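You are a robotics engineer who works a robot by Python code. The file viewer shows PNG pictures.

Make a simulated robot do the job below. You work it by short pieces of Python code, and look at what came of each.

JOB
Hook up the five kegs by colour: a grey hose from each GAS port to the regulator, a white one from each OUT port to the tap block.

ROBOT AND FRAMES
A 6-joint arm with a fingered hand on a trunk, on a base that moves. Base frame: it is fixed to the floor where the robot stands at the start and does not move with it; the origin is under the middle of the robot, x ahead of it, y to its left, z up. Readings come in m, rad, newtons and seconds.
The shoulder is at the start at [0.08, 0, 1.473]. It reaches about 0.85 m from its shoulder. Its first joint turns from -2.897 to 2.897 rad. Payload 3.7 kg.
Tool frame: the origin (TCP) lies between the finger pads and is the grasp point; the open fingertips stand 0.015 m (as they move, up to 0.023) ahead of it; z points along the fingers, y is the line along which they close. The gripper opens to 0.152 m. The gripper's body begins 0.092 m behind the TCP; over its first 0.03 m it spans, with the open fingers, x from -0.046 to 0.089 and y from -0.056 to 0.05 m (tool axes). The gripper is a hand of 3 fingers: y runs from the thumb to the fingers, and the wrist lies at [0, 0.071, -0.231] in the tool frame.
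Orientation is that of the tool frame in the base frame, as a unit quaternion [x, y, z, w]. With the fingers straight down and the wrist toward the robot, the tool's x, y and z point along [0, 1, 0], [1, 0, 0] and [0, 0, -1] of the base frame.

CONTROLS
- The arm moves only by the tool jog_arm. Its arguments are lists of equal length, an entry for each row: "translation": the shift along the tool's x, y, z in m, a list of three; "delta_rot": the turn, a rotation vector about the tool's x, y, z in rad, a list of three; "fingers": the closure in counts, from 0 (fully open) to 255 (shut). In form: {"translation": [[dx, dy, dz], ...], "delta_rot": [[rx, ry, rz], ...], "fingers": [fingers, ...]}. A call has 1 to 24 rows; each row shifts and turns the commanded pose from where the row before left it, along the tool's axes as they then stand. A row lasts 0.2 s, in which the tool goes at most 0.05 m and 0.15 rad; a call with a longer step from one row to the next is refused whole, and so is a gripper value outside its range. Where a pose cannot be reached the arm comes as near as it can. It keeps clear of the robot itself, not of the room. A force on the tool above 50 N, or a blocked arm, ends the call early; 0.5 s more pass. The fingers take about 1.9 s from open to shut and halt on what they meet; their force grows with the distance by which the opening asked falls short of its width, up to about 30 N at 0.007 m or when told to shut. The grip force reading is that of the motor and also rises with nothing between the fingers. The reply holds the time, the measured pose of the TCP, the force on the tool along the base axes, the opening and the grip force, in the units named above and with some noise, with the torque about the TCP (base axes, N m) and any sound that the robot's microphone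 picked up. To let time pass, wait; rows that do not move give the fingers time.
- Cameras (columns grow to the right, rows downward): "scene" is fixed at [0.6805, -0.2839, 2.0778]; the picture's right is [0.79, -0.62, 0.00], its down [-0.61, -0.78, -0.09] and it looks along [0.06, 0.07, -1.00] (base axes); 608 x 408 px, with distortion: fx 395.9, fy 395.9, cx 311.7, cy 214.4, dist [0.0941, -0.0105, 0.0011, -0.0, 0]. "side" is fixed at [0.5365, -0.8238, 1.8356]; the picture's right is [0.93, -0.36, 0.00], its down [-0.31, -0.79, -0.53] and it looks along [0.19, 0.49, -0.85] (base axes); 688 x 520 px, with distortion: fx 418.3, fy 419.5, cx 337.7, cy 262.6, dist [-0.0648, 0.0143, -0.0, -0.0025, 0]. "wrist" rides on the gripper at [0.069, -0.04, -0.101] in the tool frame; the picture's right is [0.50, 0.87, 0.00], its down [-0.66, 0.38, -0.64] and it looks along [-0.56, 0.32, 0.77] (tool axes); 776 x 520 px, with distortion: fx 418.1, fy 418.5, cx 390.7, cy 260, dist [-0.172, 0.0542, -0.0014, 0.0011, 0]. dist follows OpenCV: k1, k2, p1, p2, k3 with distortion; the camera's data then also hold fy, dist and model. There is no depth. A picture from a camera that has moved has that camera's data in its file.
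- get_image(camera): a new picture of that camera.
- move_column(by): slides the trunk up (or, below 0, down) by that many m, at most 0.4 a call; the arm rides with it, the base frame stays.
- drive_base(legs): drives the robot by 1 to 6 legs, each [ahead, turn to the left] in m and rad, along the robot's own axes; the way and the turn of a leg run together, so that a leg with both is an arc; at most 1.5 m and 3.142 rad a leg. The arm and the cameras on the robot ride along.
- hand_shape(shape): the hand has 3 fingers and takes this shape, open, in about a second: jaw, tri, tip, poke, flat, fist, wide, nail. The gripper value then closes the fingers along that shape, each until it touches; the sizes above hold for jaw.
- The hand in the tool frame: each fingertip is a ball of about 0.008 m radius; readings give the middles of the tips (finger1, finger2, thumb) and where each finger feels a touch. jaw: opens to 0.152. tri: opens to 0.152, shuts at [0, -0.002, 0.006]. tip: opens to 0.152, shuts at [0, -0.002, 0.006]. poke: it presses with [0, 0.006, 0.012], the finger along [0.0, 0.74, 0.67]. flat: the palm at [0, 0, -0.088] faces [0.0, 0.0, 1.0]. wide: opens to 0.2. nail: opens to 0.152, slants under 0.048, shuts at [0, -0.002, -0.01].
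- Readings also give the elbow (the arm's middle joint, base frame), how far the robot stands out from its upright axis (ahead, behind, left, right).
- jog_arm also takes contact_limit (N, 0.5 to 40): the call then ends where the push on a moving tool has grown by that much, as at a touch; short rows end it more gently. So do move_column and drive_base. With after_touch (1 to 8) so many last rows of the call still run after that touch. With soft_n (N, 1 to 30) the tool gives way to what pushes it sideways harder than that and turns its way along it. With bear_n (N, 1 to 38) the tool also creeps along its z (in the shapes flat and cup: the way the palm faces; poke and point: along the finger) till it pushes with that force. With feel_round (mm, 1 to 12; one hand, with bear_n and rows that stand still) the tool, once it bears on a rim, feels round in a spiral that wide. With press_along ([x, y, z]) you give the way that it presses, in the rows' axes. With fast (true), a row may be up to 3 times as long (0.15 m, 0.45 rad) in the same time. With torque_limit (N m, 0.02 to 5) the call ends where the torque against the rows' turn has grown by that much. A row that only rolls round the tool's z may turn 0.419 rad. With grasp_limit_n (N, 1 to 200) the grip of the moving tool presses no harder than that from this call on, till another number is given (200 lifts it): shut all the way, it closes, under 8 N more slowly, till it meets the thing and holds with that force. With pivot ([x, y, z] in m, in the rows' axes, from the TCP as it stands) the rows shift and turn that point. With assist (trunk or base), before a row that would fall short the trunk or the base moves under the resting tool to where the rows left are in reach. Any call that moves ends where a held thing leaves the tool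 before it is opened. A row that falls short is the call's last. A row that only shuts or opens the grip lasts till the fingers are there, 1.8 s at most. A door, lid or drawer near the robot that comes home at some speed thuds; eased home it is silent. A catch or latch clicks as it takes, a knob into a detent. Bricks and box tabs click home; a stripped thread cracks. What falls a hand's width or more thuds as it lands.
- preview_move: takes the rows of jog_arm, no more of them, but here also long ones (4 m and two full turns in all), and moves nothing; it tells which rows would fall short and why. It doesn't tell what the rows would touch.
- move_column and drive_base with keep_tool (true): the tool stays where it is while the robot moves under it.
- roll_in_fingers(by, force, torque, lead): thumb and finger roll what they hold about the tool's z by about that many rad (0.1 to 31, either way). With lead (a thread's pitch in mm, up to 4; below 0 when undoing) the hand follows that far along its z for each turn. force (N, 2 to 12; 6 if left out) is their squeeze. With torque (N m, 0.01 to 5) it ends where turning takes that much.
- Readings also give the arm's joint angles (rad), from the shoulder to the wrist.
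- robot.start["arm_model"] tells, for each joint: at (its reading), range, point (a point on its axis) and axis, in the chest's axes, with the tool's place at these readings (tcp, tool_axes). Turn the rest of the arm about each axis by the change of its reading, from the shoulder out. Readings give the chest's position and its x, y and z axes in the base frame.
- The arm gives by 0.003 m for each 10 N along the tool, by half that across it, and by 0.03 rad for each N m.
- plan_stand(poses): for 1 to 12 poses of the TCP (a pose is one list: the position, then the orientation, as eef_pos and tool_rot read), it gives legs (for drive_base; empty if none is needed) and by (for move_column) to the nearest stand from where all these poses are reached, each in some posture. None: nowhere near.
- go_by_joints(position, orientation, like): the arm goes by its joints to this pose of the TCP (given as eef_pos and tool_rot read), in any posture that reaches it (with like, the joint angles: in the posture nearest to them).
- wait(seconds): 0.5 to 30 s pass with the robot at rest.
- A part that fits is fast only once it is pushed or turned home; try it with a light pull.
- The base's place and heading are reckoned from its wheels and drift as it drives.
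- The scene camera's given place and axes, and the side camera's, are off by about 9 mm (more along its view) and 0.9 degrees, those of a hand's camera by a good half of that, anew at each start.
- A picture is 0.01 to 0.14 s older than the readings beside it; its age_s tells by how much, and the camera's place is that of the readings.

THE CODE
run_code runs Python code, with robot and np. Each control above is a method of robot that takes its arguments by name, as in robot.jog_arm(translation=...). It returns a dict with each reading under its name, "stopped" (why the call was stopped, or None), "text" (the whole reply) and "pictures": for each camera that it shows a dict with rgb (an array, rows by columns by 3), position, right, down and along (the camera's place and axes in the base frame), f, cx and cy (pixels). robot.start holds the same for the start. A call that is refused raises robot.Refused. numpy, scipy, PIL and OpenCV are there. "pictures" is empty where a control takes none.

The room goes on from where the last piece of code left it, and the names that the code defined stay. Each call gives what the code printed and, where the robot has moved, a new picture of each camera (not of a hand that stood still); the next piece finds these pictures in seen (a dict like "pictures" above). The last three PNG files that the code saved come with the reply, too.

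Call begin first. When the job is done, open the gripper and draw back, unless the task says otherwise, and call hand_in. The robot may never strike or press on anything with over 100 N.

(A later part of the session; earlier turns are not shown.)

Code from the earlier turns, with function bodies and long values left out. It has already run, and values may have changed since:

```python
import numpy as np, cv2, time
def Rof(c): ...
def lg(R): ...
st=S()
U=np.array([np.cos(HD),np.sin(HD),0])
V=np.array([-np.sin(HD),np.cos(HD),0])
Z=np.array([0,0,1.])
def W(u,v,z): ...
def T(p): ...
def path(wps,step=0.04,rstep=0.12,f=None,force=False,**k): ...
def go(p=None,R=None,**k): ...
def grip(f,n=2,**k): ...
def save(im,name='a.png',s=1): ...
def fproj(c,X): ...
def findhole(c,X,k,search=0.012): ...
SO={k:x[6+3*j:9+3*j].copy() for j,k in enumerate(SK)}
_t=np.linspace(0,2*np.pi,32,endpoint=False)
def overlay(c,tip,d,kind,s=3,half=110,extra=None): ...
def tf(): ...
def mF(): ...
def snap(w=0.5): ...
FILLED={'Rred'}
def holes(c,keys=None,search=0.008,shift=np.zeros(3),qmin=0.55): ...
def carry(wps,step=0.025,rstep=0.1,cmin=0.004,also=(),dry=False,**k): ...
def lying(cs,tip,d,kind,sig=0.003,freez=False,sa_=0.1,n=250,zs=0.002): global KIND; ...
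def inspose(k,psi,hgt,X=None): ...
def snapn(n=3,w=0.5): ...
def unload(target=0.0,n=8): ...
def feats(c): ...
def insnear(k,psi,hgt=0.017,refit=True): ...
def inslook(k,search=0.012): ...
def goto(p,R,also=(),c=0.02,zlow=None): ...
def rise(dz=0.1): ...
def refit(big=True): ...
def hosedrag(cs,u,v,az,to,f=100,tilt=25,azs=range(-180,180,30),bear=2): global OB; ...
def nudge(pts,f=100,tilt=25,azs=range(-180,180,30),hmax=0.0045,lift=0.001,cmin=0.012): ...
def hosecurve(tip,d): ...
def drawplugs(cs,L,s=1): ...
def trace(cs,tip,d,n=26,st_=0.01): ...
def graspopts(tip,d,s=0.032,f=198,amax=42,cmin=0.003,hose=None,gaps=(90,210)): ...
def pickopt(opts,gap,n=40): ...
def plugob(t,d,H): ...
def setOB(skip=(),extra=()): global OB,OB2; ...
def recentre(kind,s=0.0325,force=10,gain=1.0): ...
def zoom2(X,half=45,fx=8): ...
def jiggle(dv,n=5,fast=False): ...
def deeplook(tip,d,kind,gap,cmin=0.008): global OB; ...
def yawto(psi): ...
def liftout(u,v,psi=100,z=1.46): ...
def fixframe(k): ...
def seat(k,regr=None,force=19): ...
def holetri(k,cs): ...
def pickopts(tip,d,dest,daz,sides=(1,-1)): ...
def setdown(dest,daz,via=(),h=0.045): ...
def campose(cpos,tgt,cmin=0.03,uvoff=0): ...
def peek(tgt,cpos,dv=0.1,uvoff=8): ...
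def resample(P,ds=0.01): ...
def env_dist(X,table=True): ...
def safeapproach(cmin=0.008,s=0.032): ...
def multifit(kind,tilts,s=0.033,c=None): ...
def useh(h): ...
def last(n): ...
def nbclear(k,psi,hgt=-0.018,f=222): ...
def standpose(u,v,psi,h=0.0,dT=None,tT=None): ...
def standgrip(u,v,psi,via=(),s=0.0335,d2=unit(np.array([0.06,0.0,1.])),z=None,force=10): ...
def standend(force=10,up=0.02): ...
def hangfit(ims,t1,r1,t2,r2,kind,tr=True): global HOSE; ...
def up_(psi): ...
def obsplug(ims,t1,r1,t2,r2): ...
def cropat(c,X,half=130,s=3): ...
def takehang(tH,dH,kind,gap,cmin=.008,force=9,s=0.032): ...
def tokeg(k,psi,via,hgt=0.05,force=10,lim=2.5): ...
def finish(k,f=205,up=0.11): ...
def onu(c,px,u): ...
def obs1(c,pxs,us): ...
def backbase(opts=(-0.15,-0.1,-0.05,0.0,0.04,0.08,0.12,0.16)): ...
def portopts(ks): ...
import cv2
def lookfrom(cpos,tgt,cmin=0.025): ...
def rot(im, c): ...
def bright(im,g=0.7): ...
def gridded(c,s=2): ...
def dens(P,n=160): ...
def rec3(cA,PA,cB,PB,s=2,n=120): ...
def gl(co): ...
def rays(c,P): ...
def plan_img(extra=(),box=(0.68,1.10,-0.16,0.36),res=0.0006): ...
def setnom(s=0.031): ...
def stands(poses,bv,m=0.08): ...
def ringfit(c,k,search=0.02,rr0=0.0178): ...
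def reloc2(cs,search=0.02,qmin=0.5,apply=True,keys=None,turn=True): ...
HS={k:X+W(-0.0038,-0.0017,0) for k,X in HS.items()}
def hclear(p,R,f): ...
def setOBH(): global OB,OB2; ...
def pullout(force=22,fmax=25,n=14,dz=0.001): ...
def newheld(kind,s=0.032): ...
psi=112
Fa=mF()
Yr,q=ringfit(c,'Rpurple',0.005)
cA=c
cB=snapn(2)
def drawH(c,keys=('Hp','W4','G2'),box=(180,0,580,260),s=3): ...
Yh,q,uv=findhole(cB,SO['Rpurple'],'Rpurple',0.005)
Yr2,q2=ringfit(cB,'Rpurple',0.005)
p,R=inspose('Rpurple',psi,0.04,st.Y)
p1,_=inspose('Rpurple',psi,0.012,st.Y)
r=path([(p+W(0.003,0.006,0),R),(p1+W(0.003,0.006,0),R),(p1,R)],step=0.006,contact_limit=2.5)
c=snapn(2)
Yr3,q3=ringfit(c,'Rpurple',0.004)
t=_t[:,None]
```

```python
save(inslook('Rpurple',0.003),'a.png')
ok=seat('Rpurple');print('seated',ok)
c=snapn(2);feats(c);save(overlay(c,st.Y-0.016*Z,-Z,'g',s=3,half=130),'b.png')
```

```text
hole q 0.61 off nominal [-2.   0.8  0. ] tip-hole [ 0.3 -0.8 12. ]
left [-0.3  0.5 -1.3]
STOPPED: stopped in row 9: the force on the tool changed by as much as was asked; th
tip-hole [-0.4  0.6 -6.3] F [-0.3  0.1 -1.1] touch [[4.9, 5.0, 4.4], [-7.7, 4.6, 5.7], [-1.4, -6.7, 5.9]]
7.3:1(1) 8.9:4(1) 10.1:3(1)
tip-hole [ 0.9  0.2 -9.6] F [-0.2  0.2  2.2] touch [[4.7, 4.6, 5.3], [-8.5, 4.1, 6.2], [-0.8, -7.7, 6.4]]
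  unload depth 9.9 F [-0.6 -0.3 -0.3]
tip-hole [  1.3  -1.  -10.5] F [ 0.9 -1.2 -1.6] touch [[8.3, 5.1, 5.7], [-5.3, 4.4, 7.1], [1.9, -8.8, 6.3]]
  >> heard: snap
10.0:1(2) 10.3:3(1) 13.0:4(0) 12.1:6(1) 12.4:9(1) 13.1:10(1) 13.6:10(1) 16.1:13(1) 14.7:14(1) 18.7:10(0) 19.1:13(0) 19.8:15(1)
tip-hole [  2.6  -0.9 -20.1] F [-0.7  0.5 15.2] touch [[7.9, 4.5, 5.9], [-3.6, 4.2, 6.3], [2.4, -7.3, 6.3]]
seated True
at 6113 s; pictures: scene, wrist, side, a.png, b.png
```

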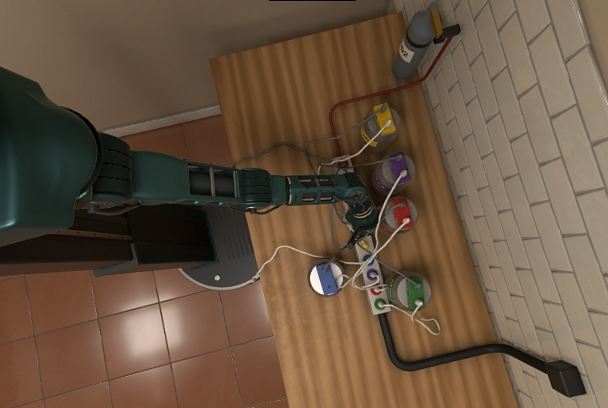

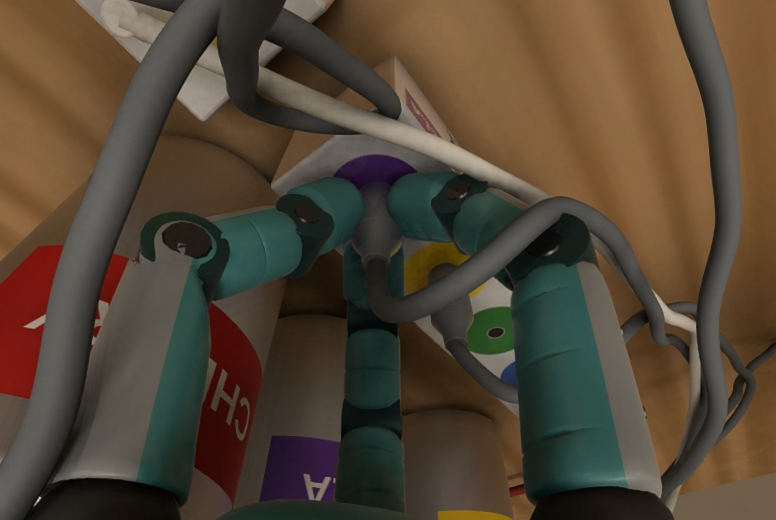

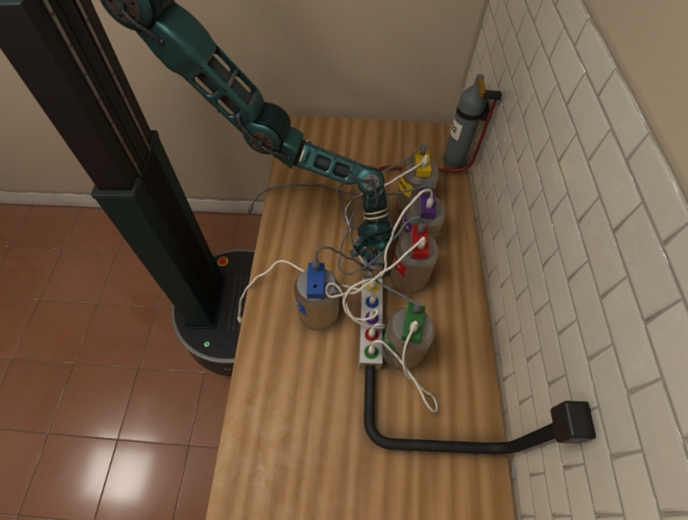

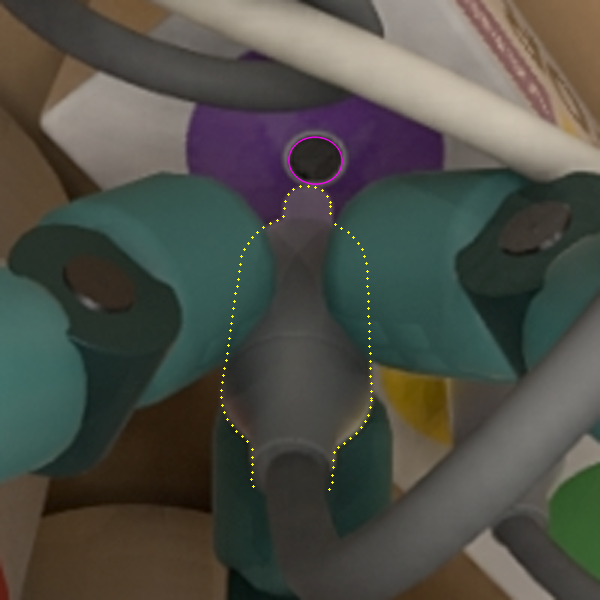

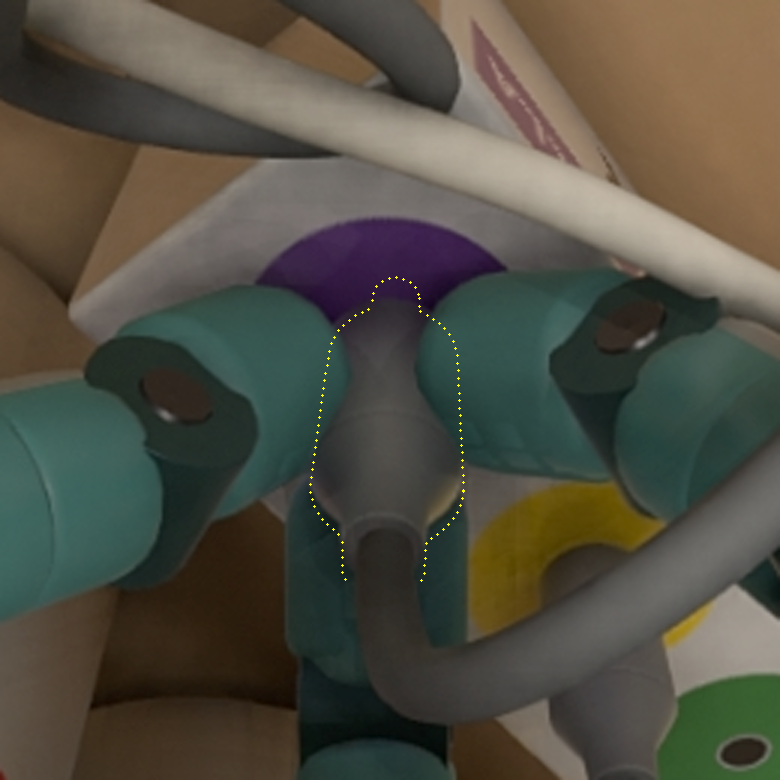

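```python
fixframe('Rpurple')
a=unload(0);b=unload(-5.0,6);print(a,b);unload(0,5)
grip(212,3,grasp_limit_n=200)
r=go(st.p+0.035*Z,step=0.006,contact_limit=4);print(r['stopped'],mF())
r=go(st.p+W(0,0.01,0.05),step=0.008,contact_limit=4);print(r['stopped'],mF())
if a[1]-b[1]<3 and b[0]<-3.8: FILLED.add('Rpurple')
c=snapn(2);print(sorted(FILLED))
```

```text
unload depth 20.6 F [ 2.5 -1.2 -0.7]
  unload depth 18.2 F [-0.3  0.5 -4.6]
(np.float64(-0.67), np.float64(20.55263477952307)) (np.float64(-4.640000000000001), np.float64(18.151272829039055))
  unload depth 18.5 F [ 1.1  1.1 -1.1]
None [ 0.3847  0.6099 -0.4   ]
None [-0.1206 -0.711  -0.2   ]
['G1', 'G2', 'P1', 'P2', 'R1', 'R2', 'Rblue', 'Rpurple', 'Rred', 'Ryellow', 'Tblue', 'Tgreen', 'Tpurple', 'Tred', 'Tyellow', 'Y1', 'Y2']
at 6136 s; pictures: scene, wrist, side
```

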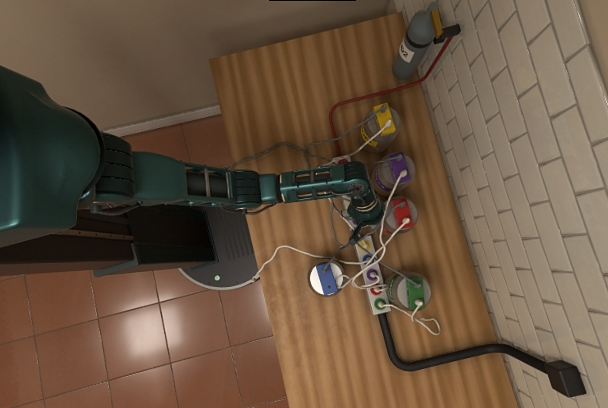

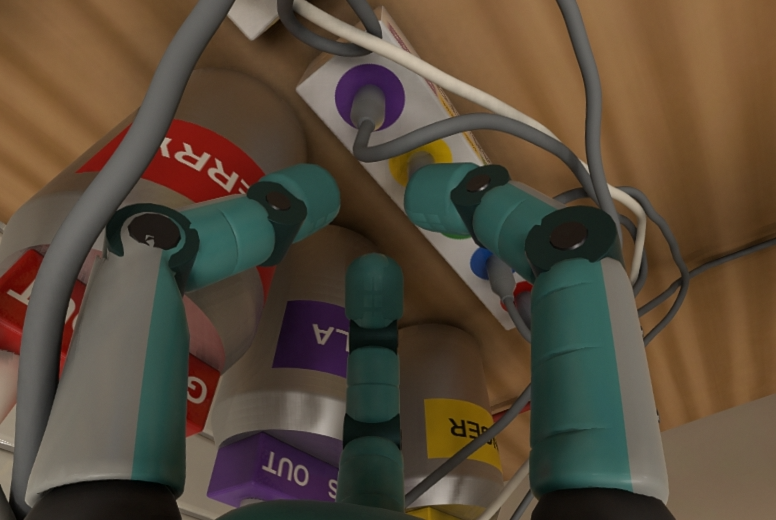

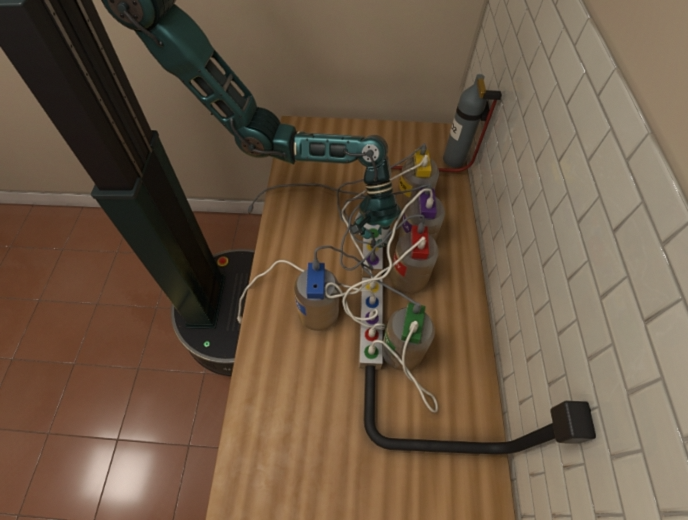

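```python
r=path([(W(0.885,0.145,0.965),st.R),(W(0.87,0.16,1.01),st.R)],step=0.012,contact_limit=4);print(r['stopped'])
setOBH()
grip(205,3)
setnom(0.032);R=up_(70);X=SO['B1']
goto(X+0.135*Z+W(-0.005,0,0),R,also=[(X+0.06*Z,R),(X+0.025*Z,R)],c=0.012)
c=snapn(2);print(T(st.p),T(st.cp))
hb=holes(c,keys=['B2'],search=0.015);print({k:(T(v[0]-SO[k])*1000).round(1) for k,v in hb.items()})
Yb=hb['B2'][0]+SO['B1']-SO['B2']
feats(c);save(overlay(c,Yb-0.010*Z,-Z,'g',s=3,half=110),'a.png')
```

```text
None
  stand -> [0.207 0.233 1.472]
[ 0.7443 -0.0222  1.1117] [0.2035 0.2331 1.4717]
{'B2': array([ 1.2, -0.3,  0. ])}
at 6149 s; pictures: scene, wrist, side, a.png
```

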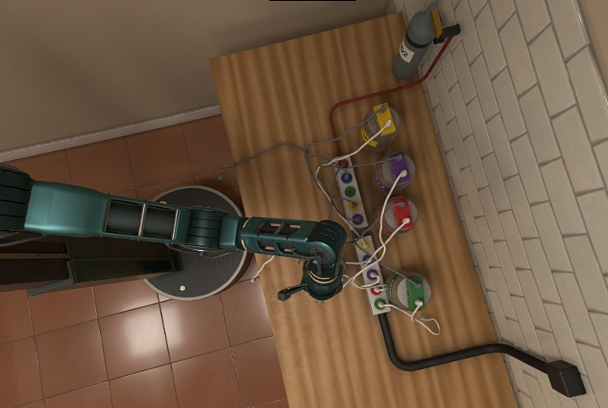

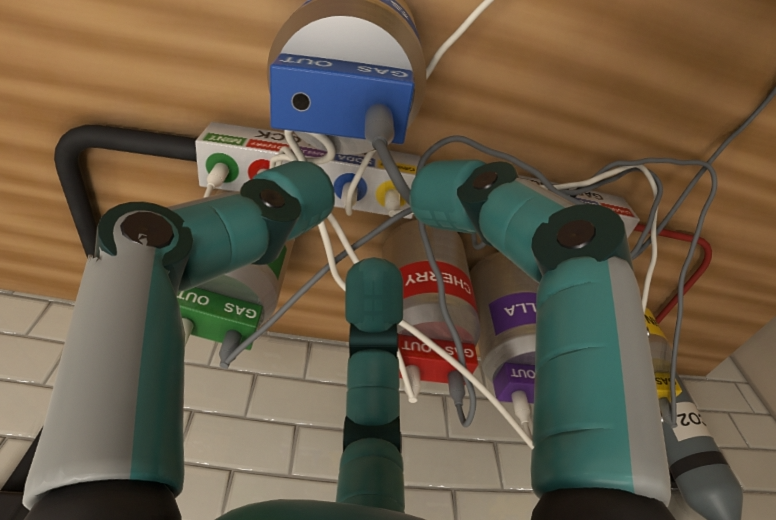

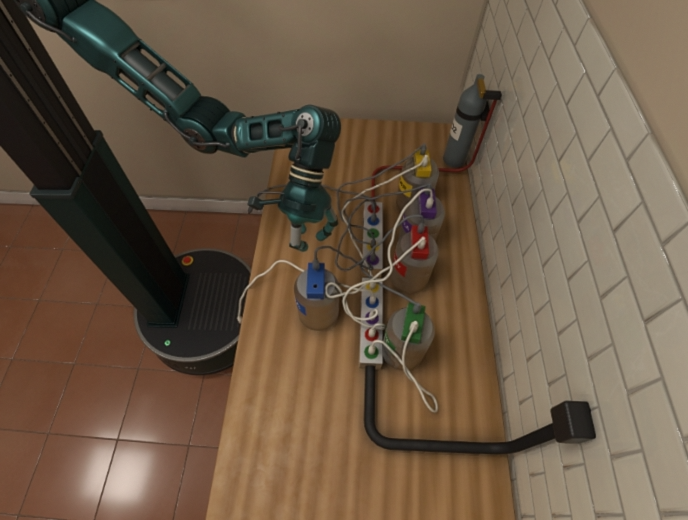

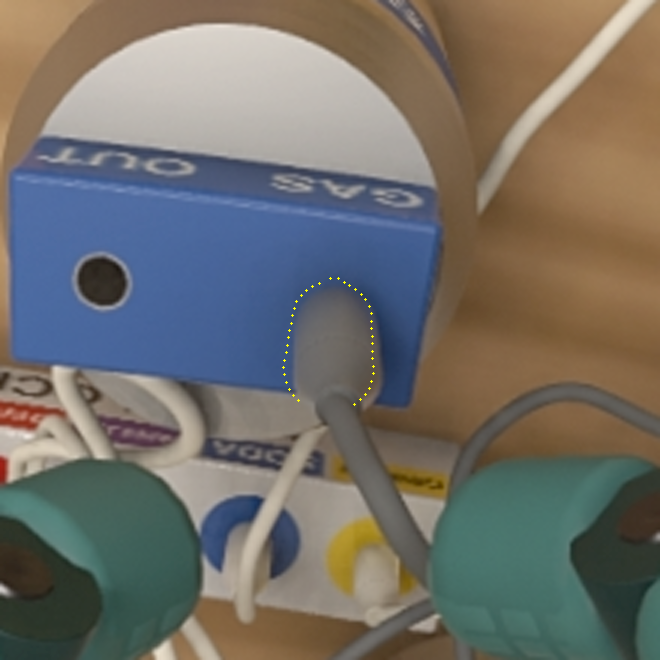

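```python
c0=c
r=path([(Yb+0.10*Z+W(0.001,0.001,0),R),(Yb+0.055*Z+W(0.001,0.001,0),R)],step=0.008,contact_limit=3);c=snapn(2);print(r['stopped'])
hb=holes(c,keys=['B2'],search=0.008);print({k:(T(v[0]-SO[k])*1000).round(1) for k,v in hb.items()})
if hb: Yb=hb['B2'][0]+SO['B1']-SO['B2']
t_,d_=lying([c0,c],Yb-0.009*Z,-Z,'g',sig=.001,freez=True,sa_=.05,zs=.002,n=400)
print((T(t_-Yb)*1000).round(1),T(d_))
save(np.hstack([overlay(k_,t_,d_,'g',s=3,half=100) for k_ in (c0,c)]),'a.png')
```

```text
None
{'B2': array([0.6, 0. , 0. ])}
fit score 0.80 rms 0.33 n 116 tip [ 0.756  -0.0216  0.9654] az -31.6 el -86.3 moved [ 2.9  0.3 -1.1]
[  2.9   0.3 -10.1] [ 0.0556 -0.0342 -0.9979]
at 6153 s; pictures: scene, wrist, side, a.png
```

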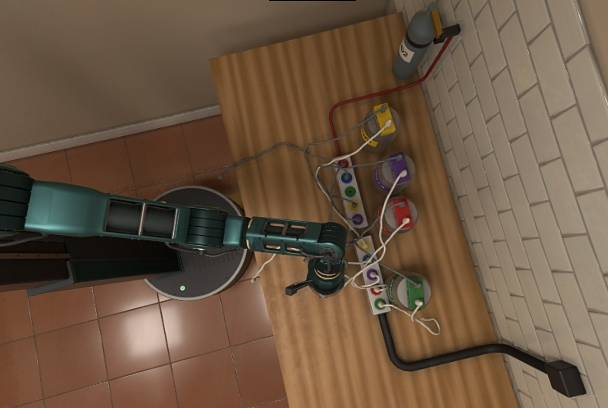

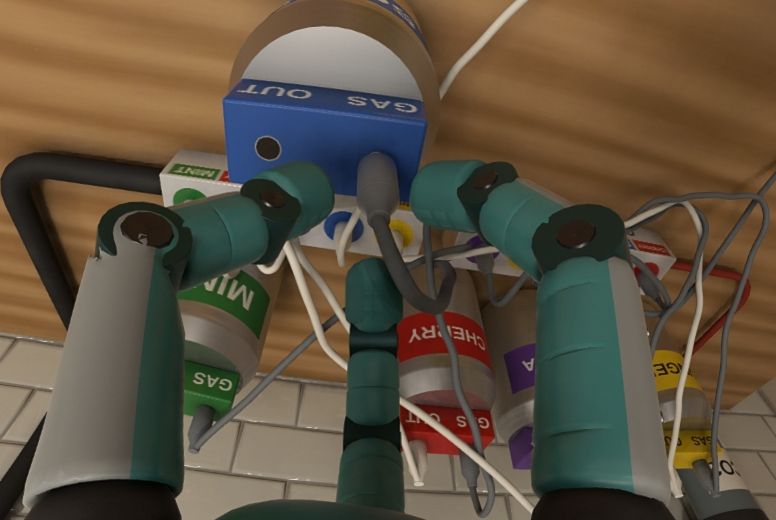

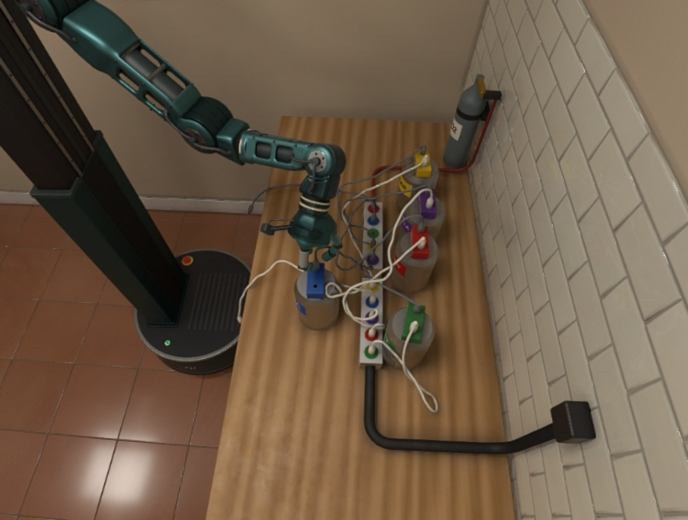

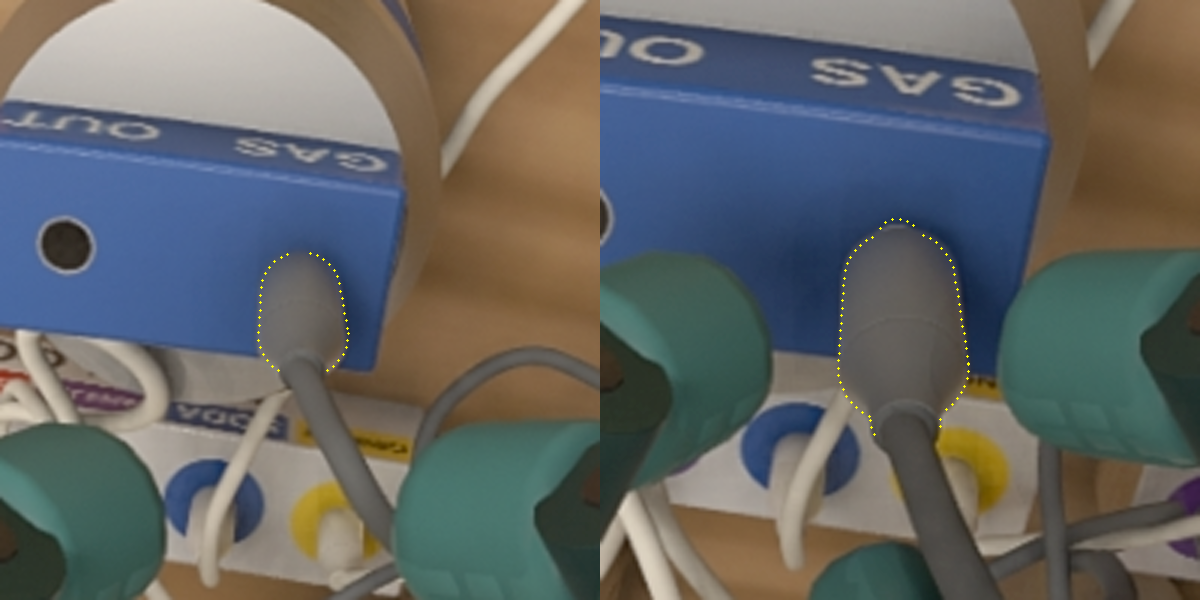

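```python
Gp=t_-0.0318*d_;st.Y=Yb.copy()
r=go(Gp+0.005*Z-R@np.array([0,-0.0005,0]),R,step=0.006,contact_limit=3);c=snapn(2);print(r['stopped'],T(st.p-Yb)*1000)
st.F0=mF();grip(255,5,grasp_limit_n=5);snap();tf()
grip(255,3,grasp_limit_n=10);snap();tf();print(mF()-st.F0)
tt=st.r.get('touch')
if tt and all(tt):
    r=go(st.p+0.016*Z,step=0.002,contact_limit=7);print(r['stopped'])
    r=go(st.p+0.015*Z,step=0.006,contact_limit=4);print(r['stopped'])
    c=newheld('g');tf();feats(c);save(overlay(c,c['p']+c['R']@st.tT,c['R']@st.dT,'g',s=3,half=110),'a.png')
```

```text
None [ 2.3962  1.6672 26.4461]
  f 255 r [14.4 13.7 12.7] z [6.  7.3 7.3] open 0.0096 gf 3.3 touch [[0.0058, 0.0049, 0.0066], [-0.0071, 0.004, 0.0056], [-0.0024, -0.0067, 0.0079]] F [-0.2 -0.6  0.2]
  f 255 r [14.1 13.8 12.7] z [4.7 7.4 7.3] open 0.009 gf 7.4 touch [[0.0056, 0.0055, 0.0046], [-0.007, 0.0046, 0.0057], [-0.0015, -0.0068, 0.0058]] F [-0.4 -1.   0.1]
[-0.617 -1.316  0.4  ]
None
None
reheld: sc 60.0 rms 0.54 n 119 pin 25 centre -0.4 1.7 tilt 2.2 -6.9 s 32.7 moved [ 0.  0. -0.]
  f 255 r [14.  14.8 11.9] z [5.9 6.8 6.7] open 0.0081 gf 6.7 touch [[0.0053, 0.0047, 0.0063], [-0.0084, 0.0039, 0.0059], [-0.0017, -0.0063, 0.007]] F [ 0.4  0.  -0.6]
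at 6164 s; pictures: scene, wrist, side, a.png
```

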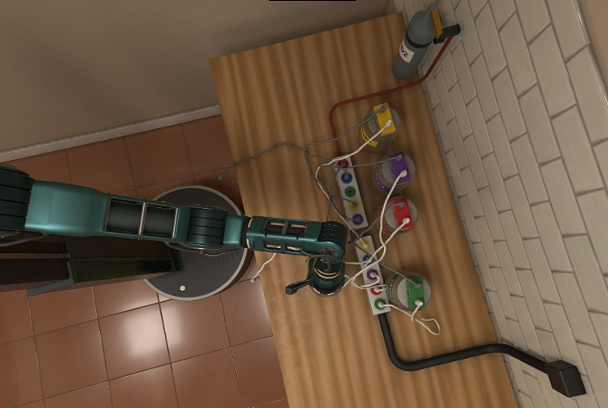

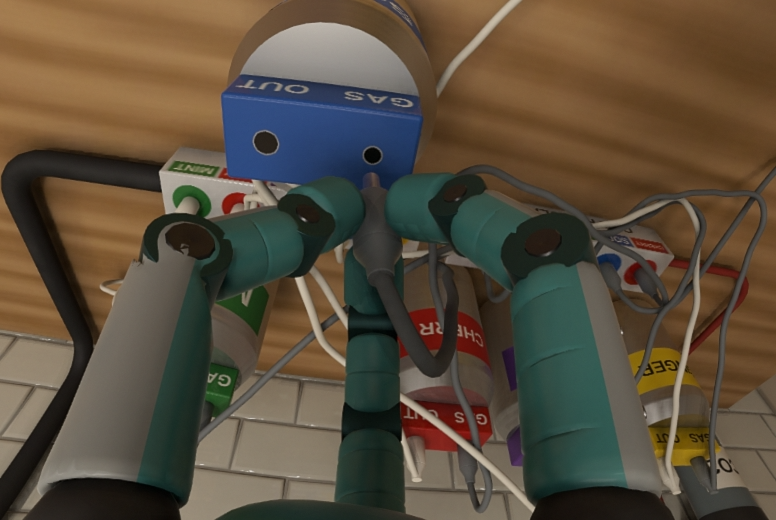

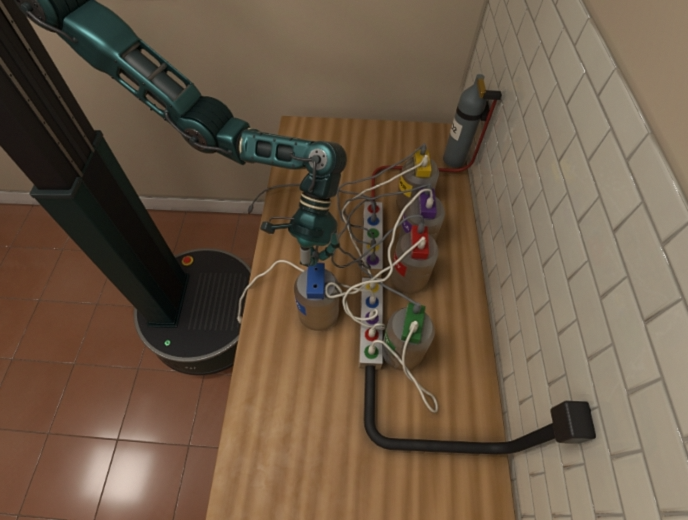

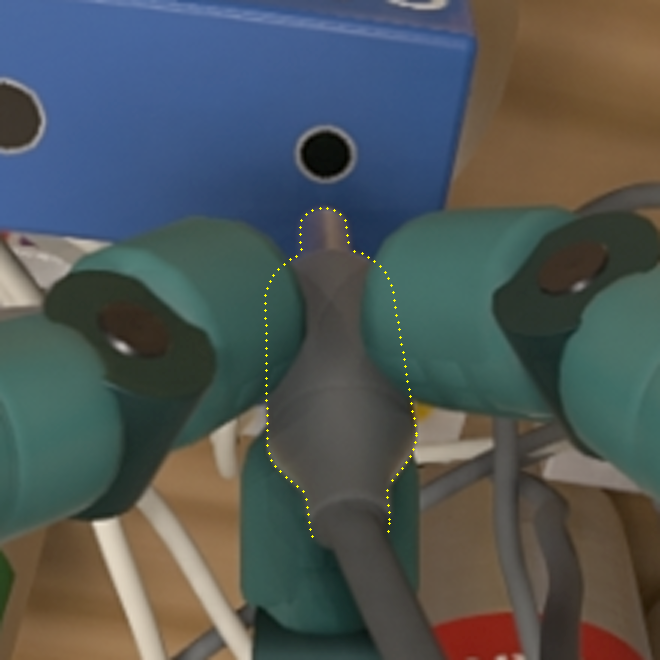

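```python
grip(255,3,grasp_limit_n=11);snap();tf()
wps=[(W(0.76,-0.02,1.07),up_(75)),(W(0.82,-0.01,1.085),up_(98)),(W(0.88,0.02,1.085),up_(120)),(W(0.915,0.08,1.07),up_(125)),(W(0.915,0.15,1.04),up_(125)),(W(0.905,0.19,0.995),up_(122))]
also=[inspose('Rgreen',120,0.05),inspose('Rgreen',120,-0.03)]
for p,R in wps: print(T(p),hclear(p,R,225),stands([(p,R)],0.235)[:2])
pl=carry(wps,also=also,step=0.015,dry=True);print([(None if m is None else T(m[0]).round(2),i,j) for m,i,j in pl])
print(nbclear('Rgreen',120),nbclear('Rgreen',115),nbclear('Rgreen',125),nbclear('Rgreen',130))
```

```text
f 255 r [14.  14.8 12.1] z [5.9 6.8 6.4] open 0.0088 gf 7.7 touch [[0.006, 0.0043, 0.006], [-0.0078, 0.0047, 0.0065], [-0.001, -0.0058, 0.0071]] F [ 0.2 -0.3 -0.4]
[ 0.76 -0.02  1.07] {} [(0.42, 0.16, 1.47), (0.28, 0.2, 1.47)]
[ 0.82  -0.01   1.085] {} [(0.49, 0.2, 1.47), (0.43, 0.2, 1.42)]
[0.88  0.02  1.085] {} [(0.54, 0.24, 1.42), (0.52, 0.28, 1.47)]
[0.915 0.08  1.07 ] {} [(0.58, 0.28, 1.47), (0.53, 0.24, 1.37)]
[0.915 0.15  1.04 ] {} [(0.62, 0.28, 1.47), (0.5, 0.32, 1.47)]
[0.905 0.19  0.995] {} [(0.66, 0.28, 1.47), (0.56, 0.32, 1.47)]
[(array([0.32, 0.24, 1.47]), 0, 38), (array([0.36, 0.24, 1.47]), 38, 41)]
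[(np.float64(3.7), 'Ryellow'), (np.float64(10.6), 'Rblue')] [(np.float64(1.1), 'Ryellow'), (np.float64(12.6), 'Rblue')] [(np.float64(6.4), 'Ryellow'), (np.float64(8.6), 'Rblue')] [(np.float64(6.8), 'Rblue'), (np.float64(9.2), 'Ryellow')]
at 6166 s; pictures: scene, wrist, side
```

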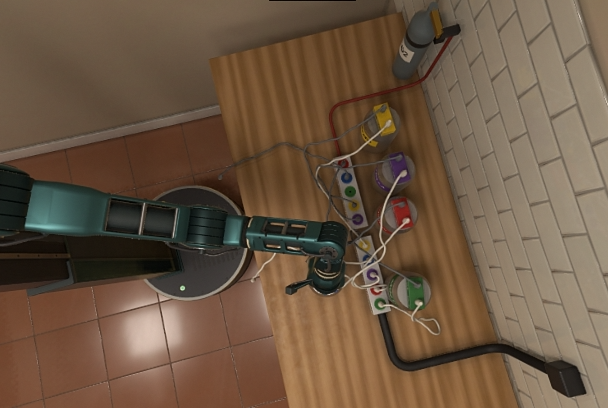

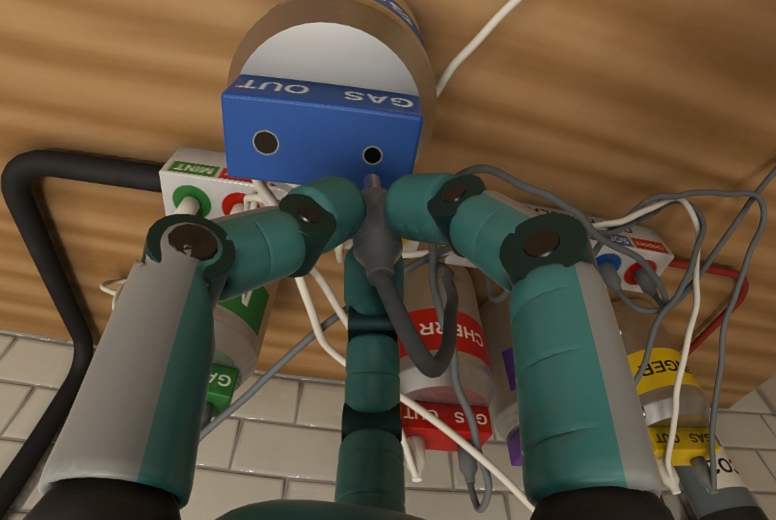

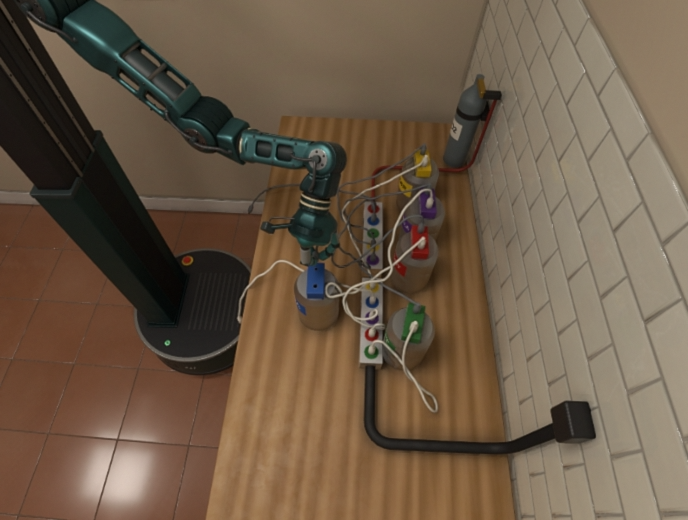

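```python
Fa=mF()
ok=carry(wps[:4],also=wps[4:]+also,step=0.015,contact_limit=2.5)
c=snap(1.0);print(ok,T(st.p),T(st.cp),mF()-Fa);h=refit()
save(cropat(robot.get_image(camera='side')['pictures']['side'],W(0.87,0.08,0.96),half=100,s=4),'a.png')
```

```text
stand -> [0.315 0.236 1.472]
  stand -> [0.36  0.237 1.472]
True [0.9149 0.0787 1.0705] [0.3596 0.2367 1.4717] [-0.3265  0.3142 -0.14  ]
reheld: sc 57.3 rms 0.56 n 114 pin 24 centre 0.1 1.4 tilt 0.5 -6.0 s 32.6 moved [ 0. -0. -0.]
at 6184 s; pictures: scene, wrist, side, a.png
```

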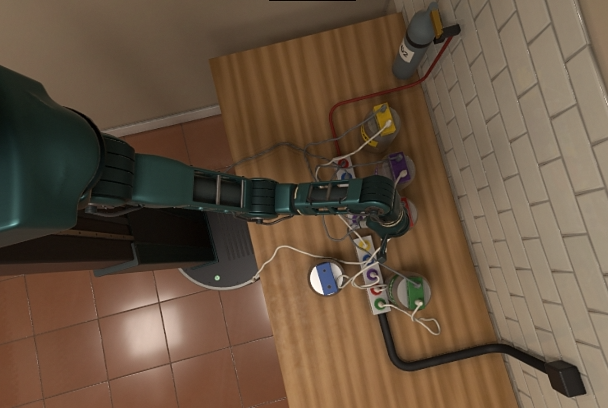

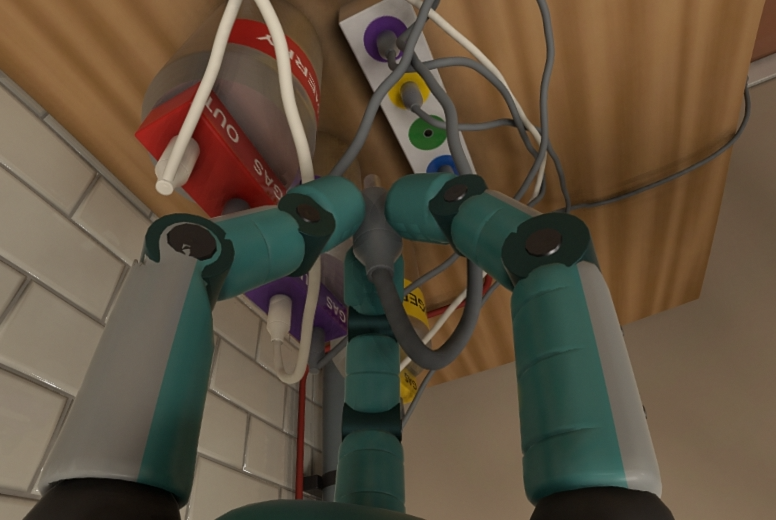

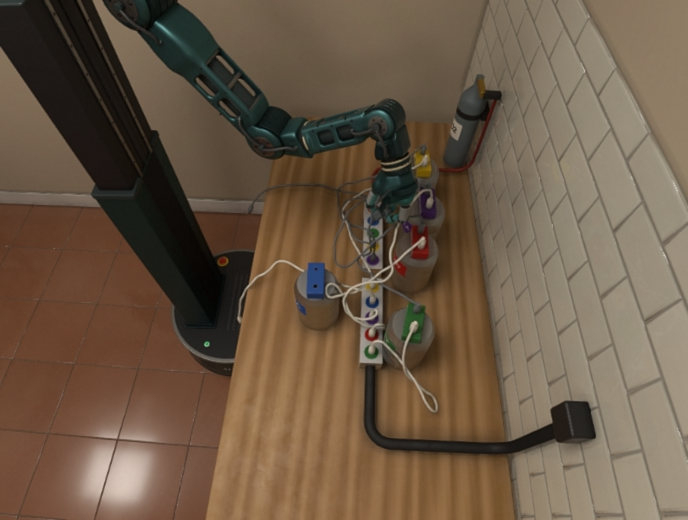

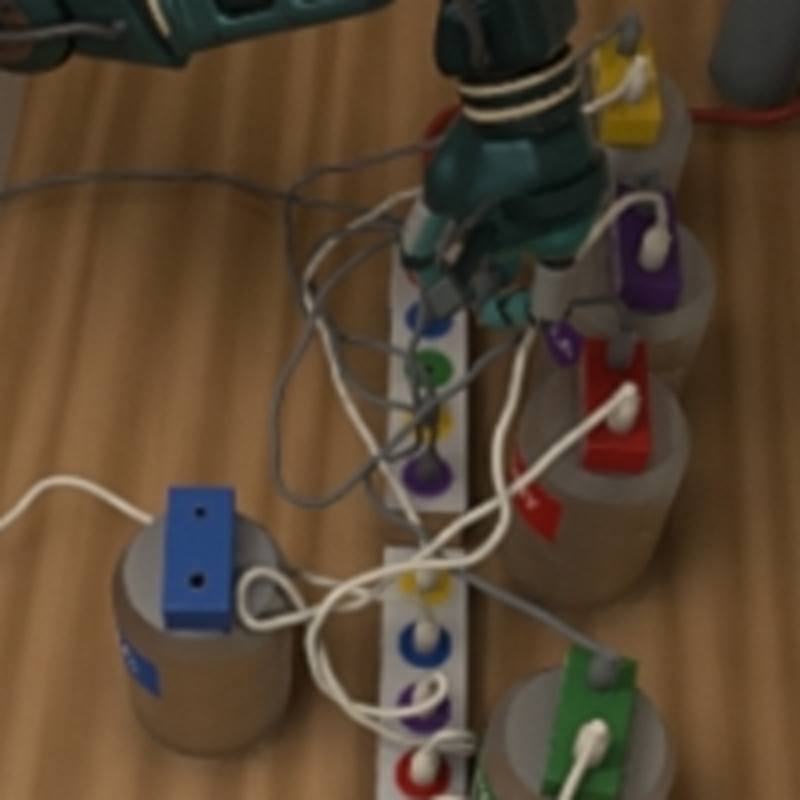

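```python
psi=126
p,R=inspose('Rgreen',psi,0.07)
ok=carry([(W(0.918,0.14,1.04),up_(125)),(W(0.918,0.18,1.0),up_(psi)),(p+W(0.012,0,0.02),R),(p+W(0.004,0,0),R)],also=also,step=0.012,contact_limit=2.5)
c=snap(1.0);print(ok,T(st.p),T(st.cp),mF()-Fa);h=refit()
st.Yk=None;save(inslook('Rgreen',0.008),'a.png')
save(cropat(robot.get_image(camera='side')['pictures']['side'],W(0.87,0.14,0.92),half=80,s=5),'b.png')
```

```text
True [0.9036 0.1926 0.9374] [0.3595 0.2368 1.4717] [-0.2402  0.3417  0.4   ]
reheld: sc 60.2 rms 0.50 n 109 pin 23 centre -0.0 1.3 tilt 1.8 -4.4 s 32.8 moved [0. 0. 0.]
hole q 0.77 off nominal [-1.1 -2.2  0. ] tip-hole [ 3.4  3.1 68.7]
at 6195 s; pictures: scene, wrist, side, a.png, b.png
```

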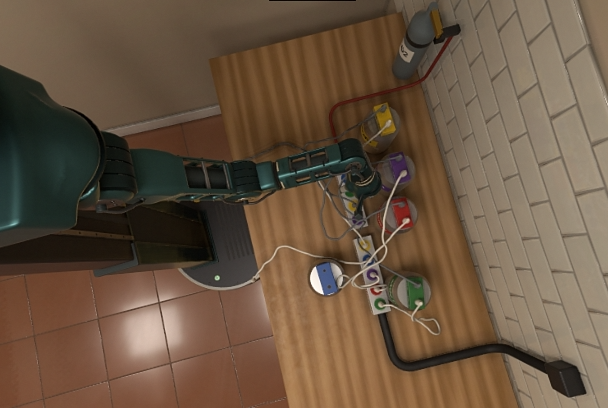

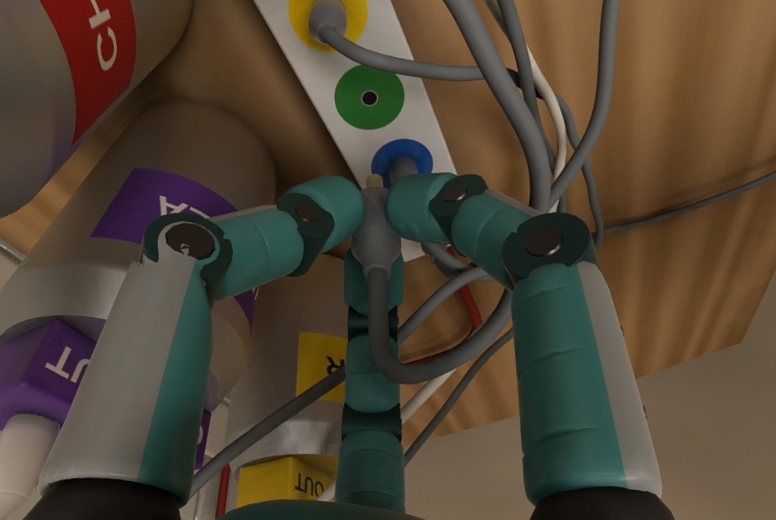

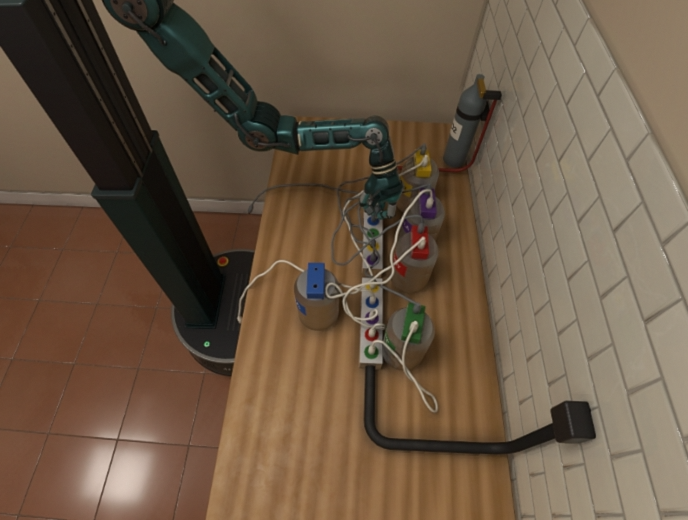

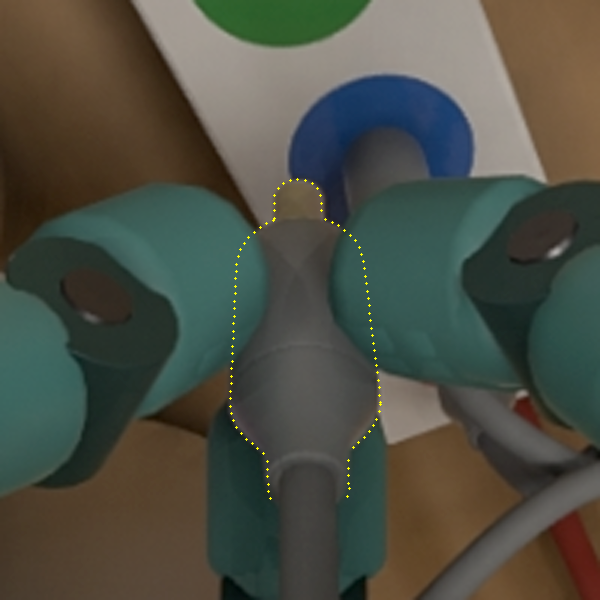

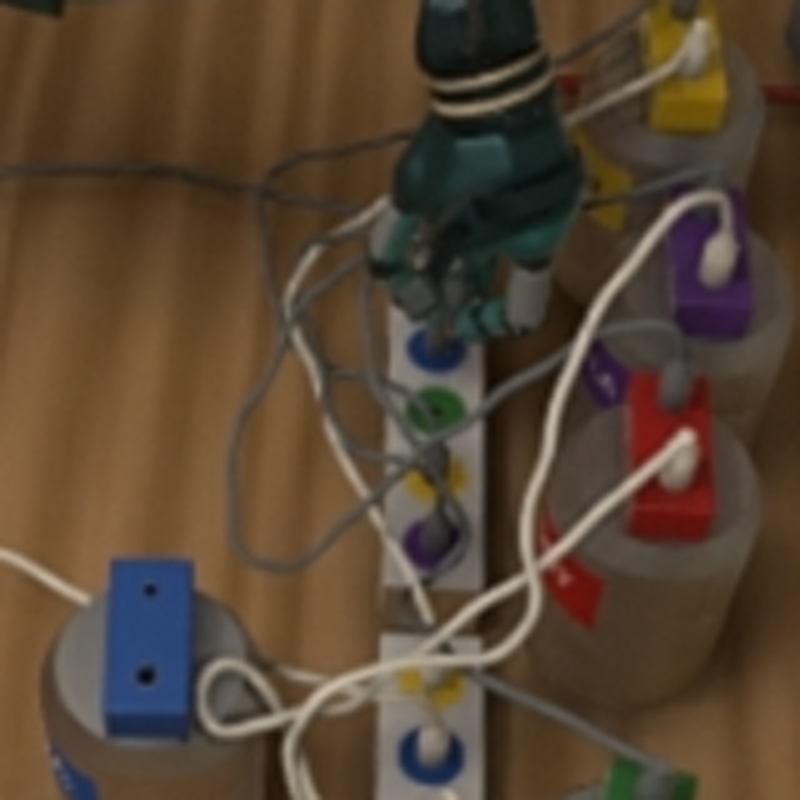

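```python
print(nbclear('Rgreen',122),nbclear('Rgreen',126))
psi=124
a=insnear('Rgreen',psi,0.035);b=insnear('Rgreen',psi,0.015);print(mF()-Fa,st.r.get('touch'))
save(np.hstack([a,b]),'a.png')
```

```text
[(np.float64(5.7), 'Ryellow'), (np.float64(8.4), 'Rblue')] [(np.float64(6.8), 'Rblue'), (np.float64(7.9), 'Ryellow')]
reheld: sc 59.1 rms 0.52 n 112 pin 24 centre -0.2 1.3 tilt 2.5 -3.9 s 32.6 moved [ 0.3  0.3 -0.2]
hole q 0.75 off nominal [-0.2 -2.1  0. ] tip-hole [-0.5 -0.2 35.8]
reheld: sc 57.0 rms 0.68 n 95 pin 14 centre -0.9 2.0 tilt 5.6 -2.9 s 33.1 moved [1.  1.2 0.4]
hole q 0.08 off nominal [-1.  -2.5  0. ] tip-hole [-0.7  0.5 14.5]
[-0.01    0.4884  0.76  ] [[0.0052, 0.0049, 0.0056], [-0.0079, 0.0052, 0.0063], [-0.0009, -0.0054, 0.0074]]
at 6211 s; pictures: scene, wrist, side, a.png
```

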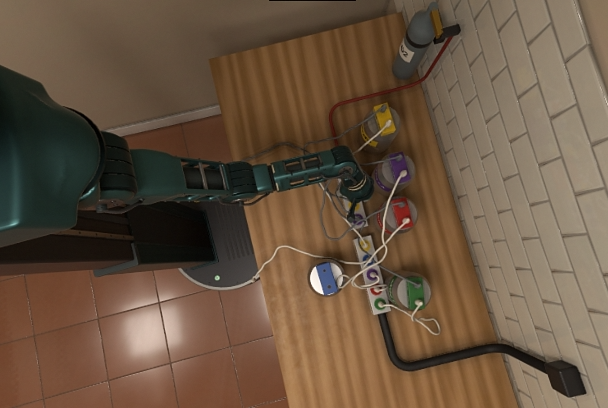

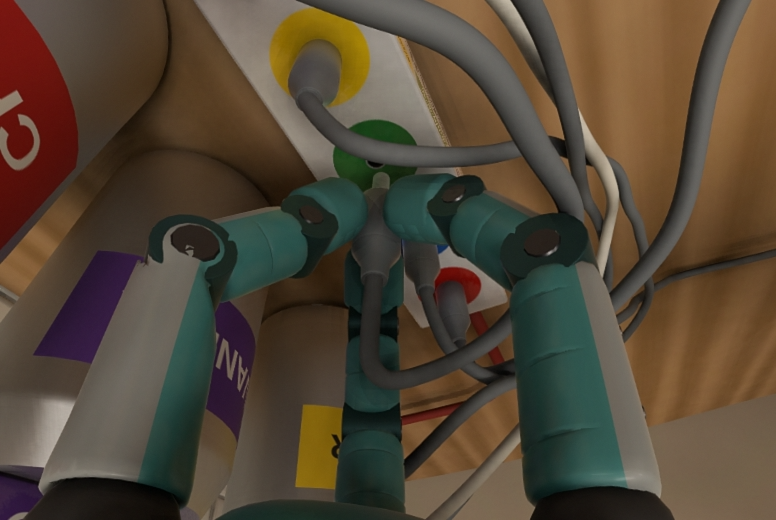

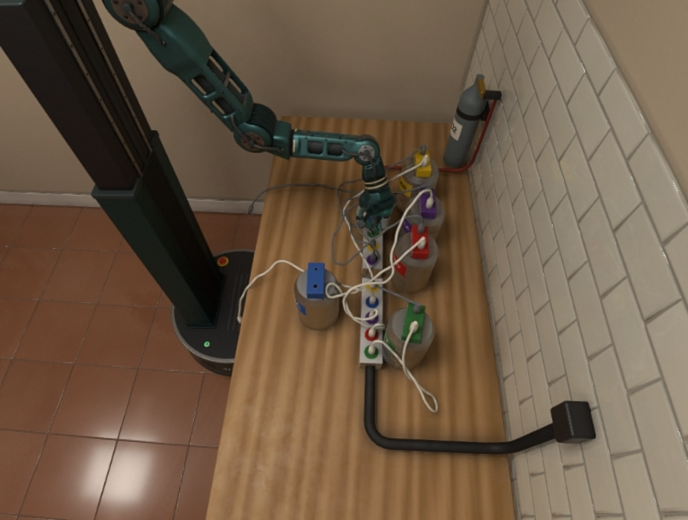

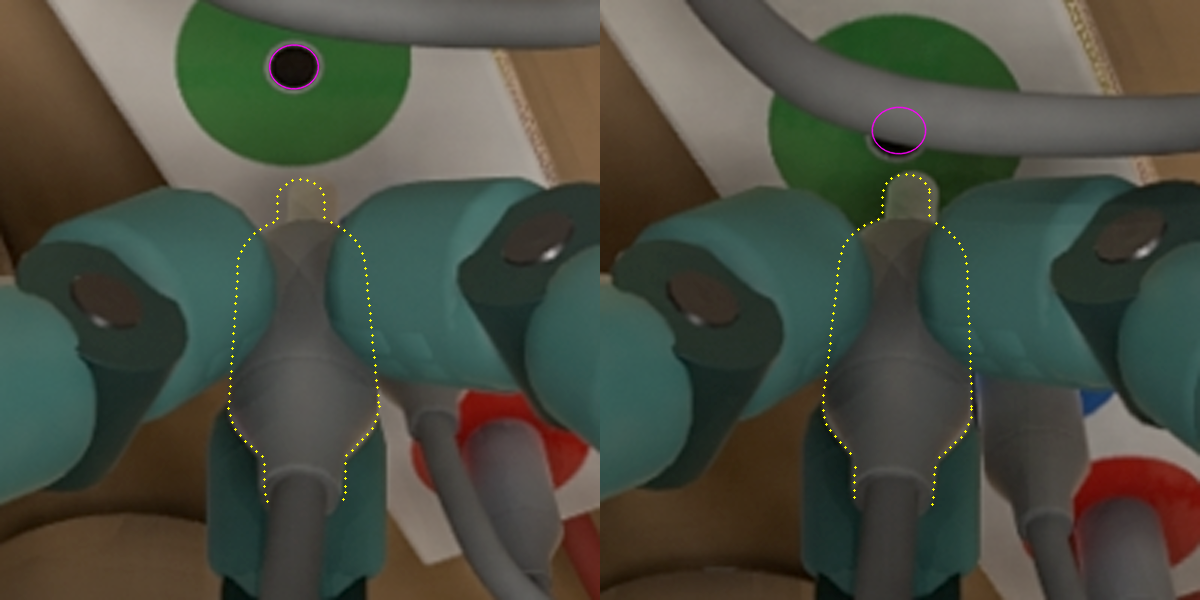

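```python
h=refit();p,R=inspose('Rgreen',psi,0.010,st.Y);print('turn',np.degrees(np.linalg.norm(lg(st.R.T@R))).round(1),nbclear('Rgreen',psi))
go(p,R,step=0.005,contact_limit=3);h=refit();c=st.c
print('tip-hole',(T(c['p']+c['R']@st.tT-st.Y)*1000).round(1),'axis',T(c['R']@st.dT).round(3))
feats(c);t=_t[:,None];save(overlay(c,c['p']+c['R']@st.tT,c['R']@st.dT,'g',s=3,half=110,extra=[st.Y+r_*(np.cos(t)*U+np.sin(t)*V) for r_ in (0.0037,0.0178)]),'a.png')
```

```text
reheld: sc 57.3 rms 0.63 n 89 pin 13 centre -1.9 2.5 tilt 6.7 -2.5 s 33.9 moved [-0.  0.  0.]
turn 4.5 [(np.float64(4.0), 'Ryellow'), (np.float64(9.5), 'Rblue')]
reheld: sc 53.7 rms 0.70 n 86 pin 5 centre -1.4 2.4 tilt 6.1 -2.2 s 33.4 moved [-0. -0. -0.]
tip-hole [-0.5  0.5 10.4] axis [ 0.009  0.017 -1.   ]
at 6220 s; pictures: scene, wrist, side, a.png
```

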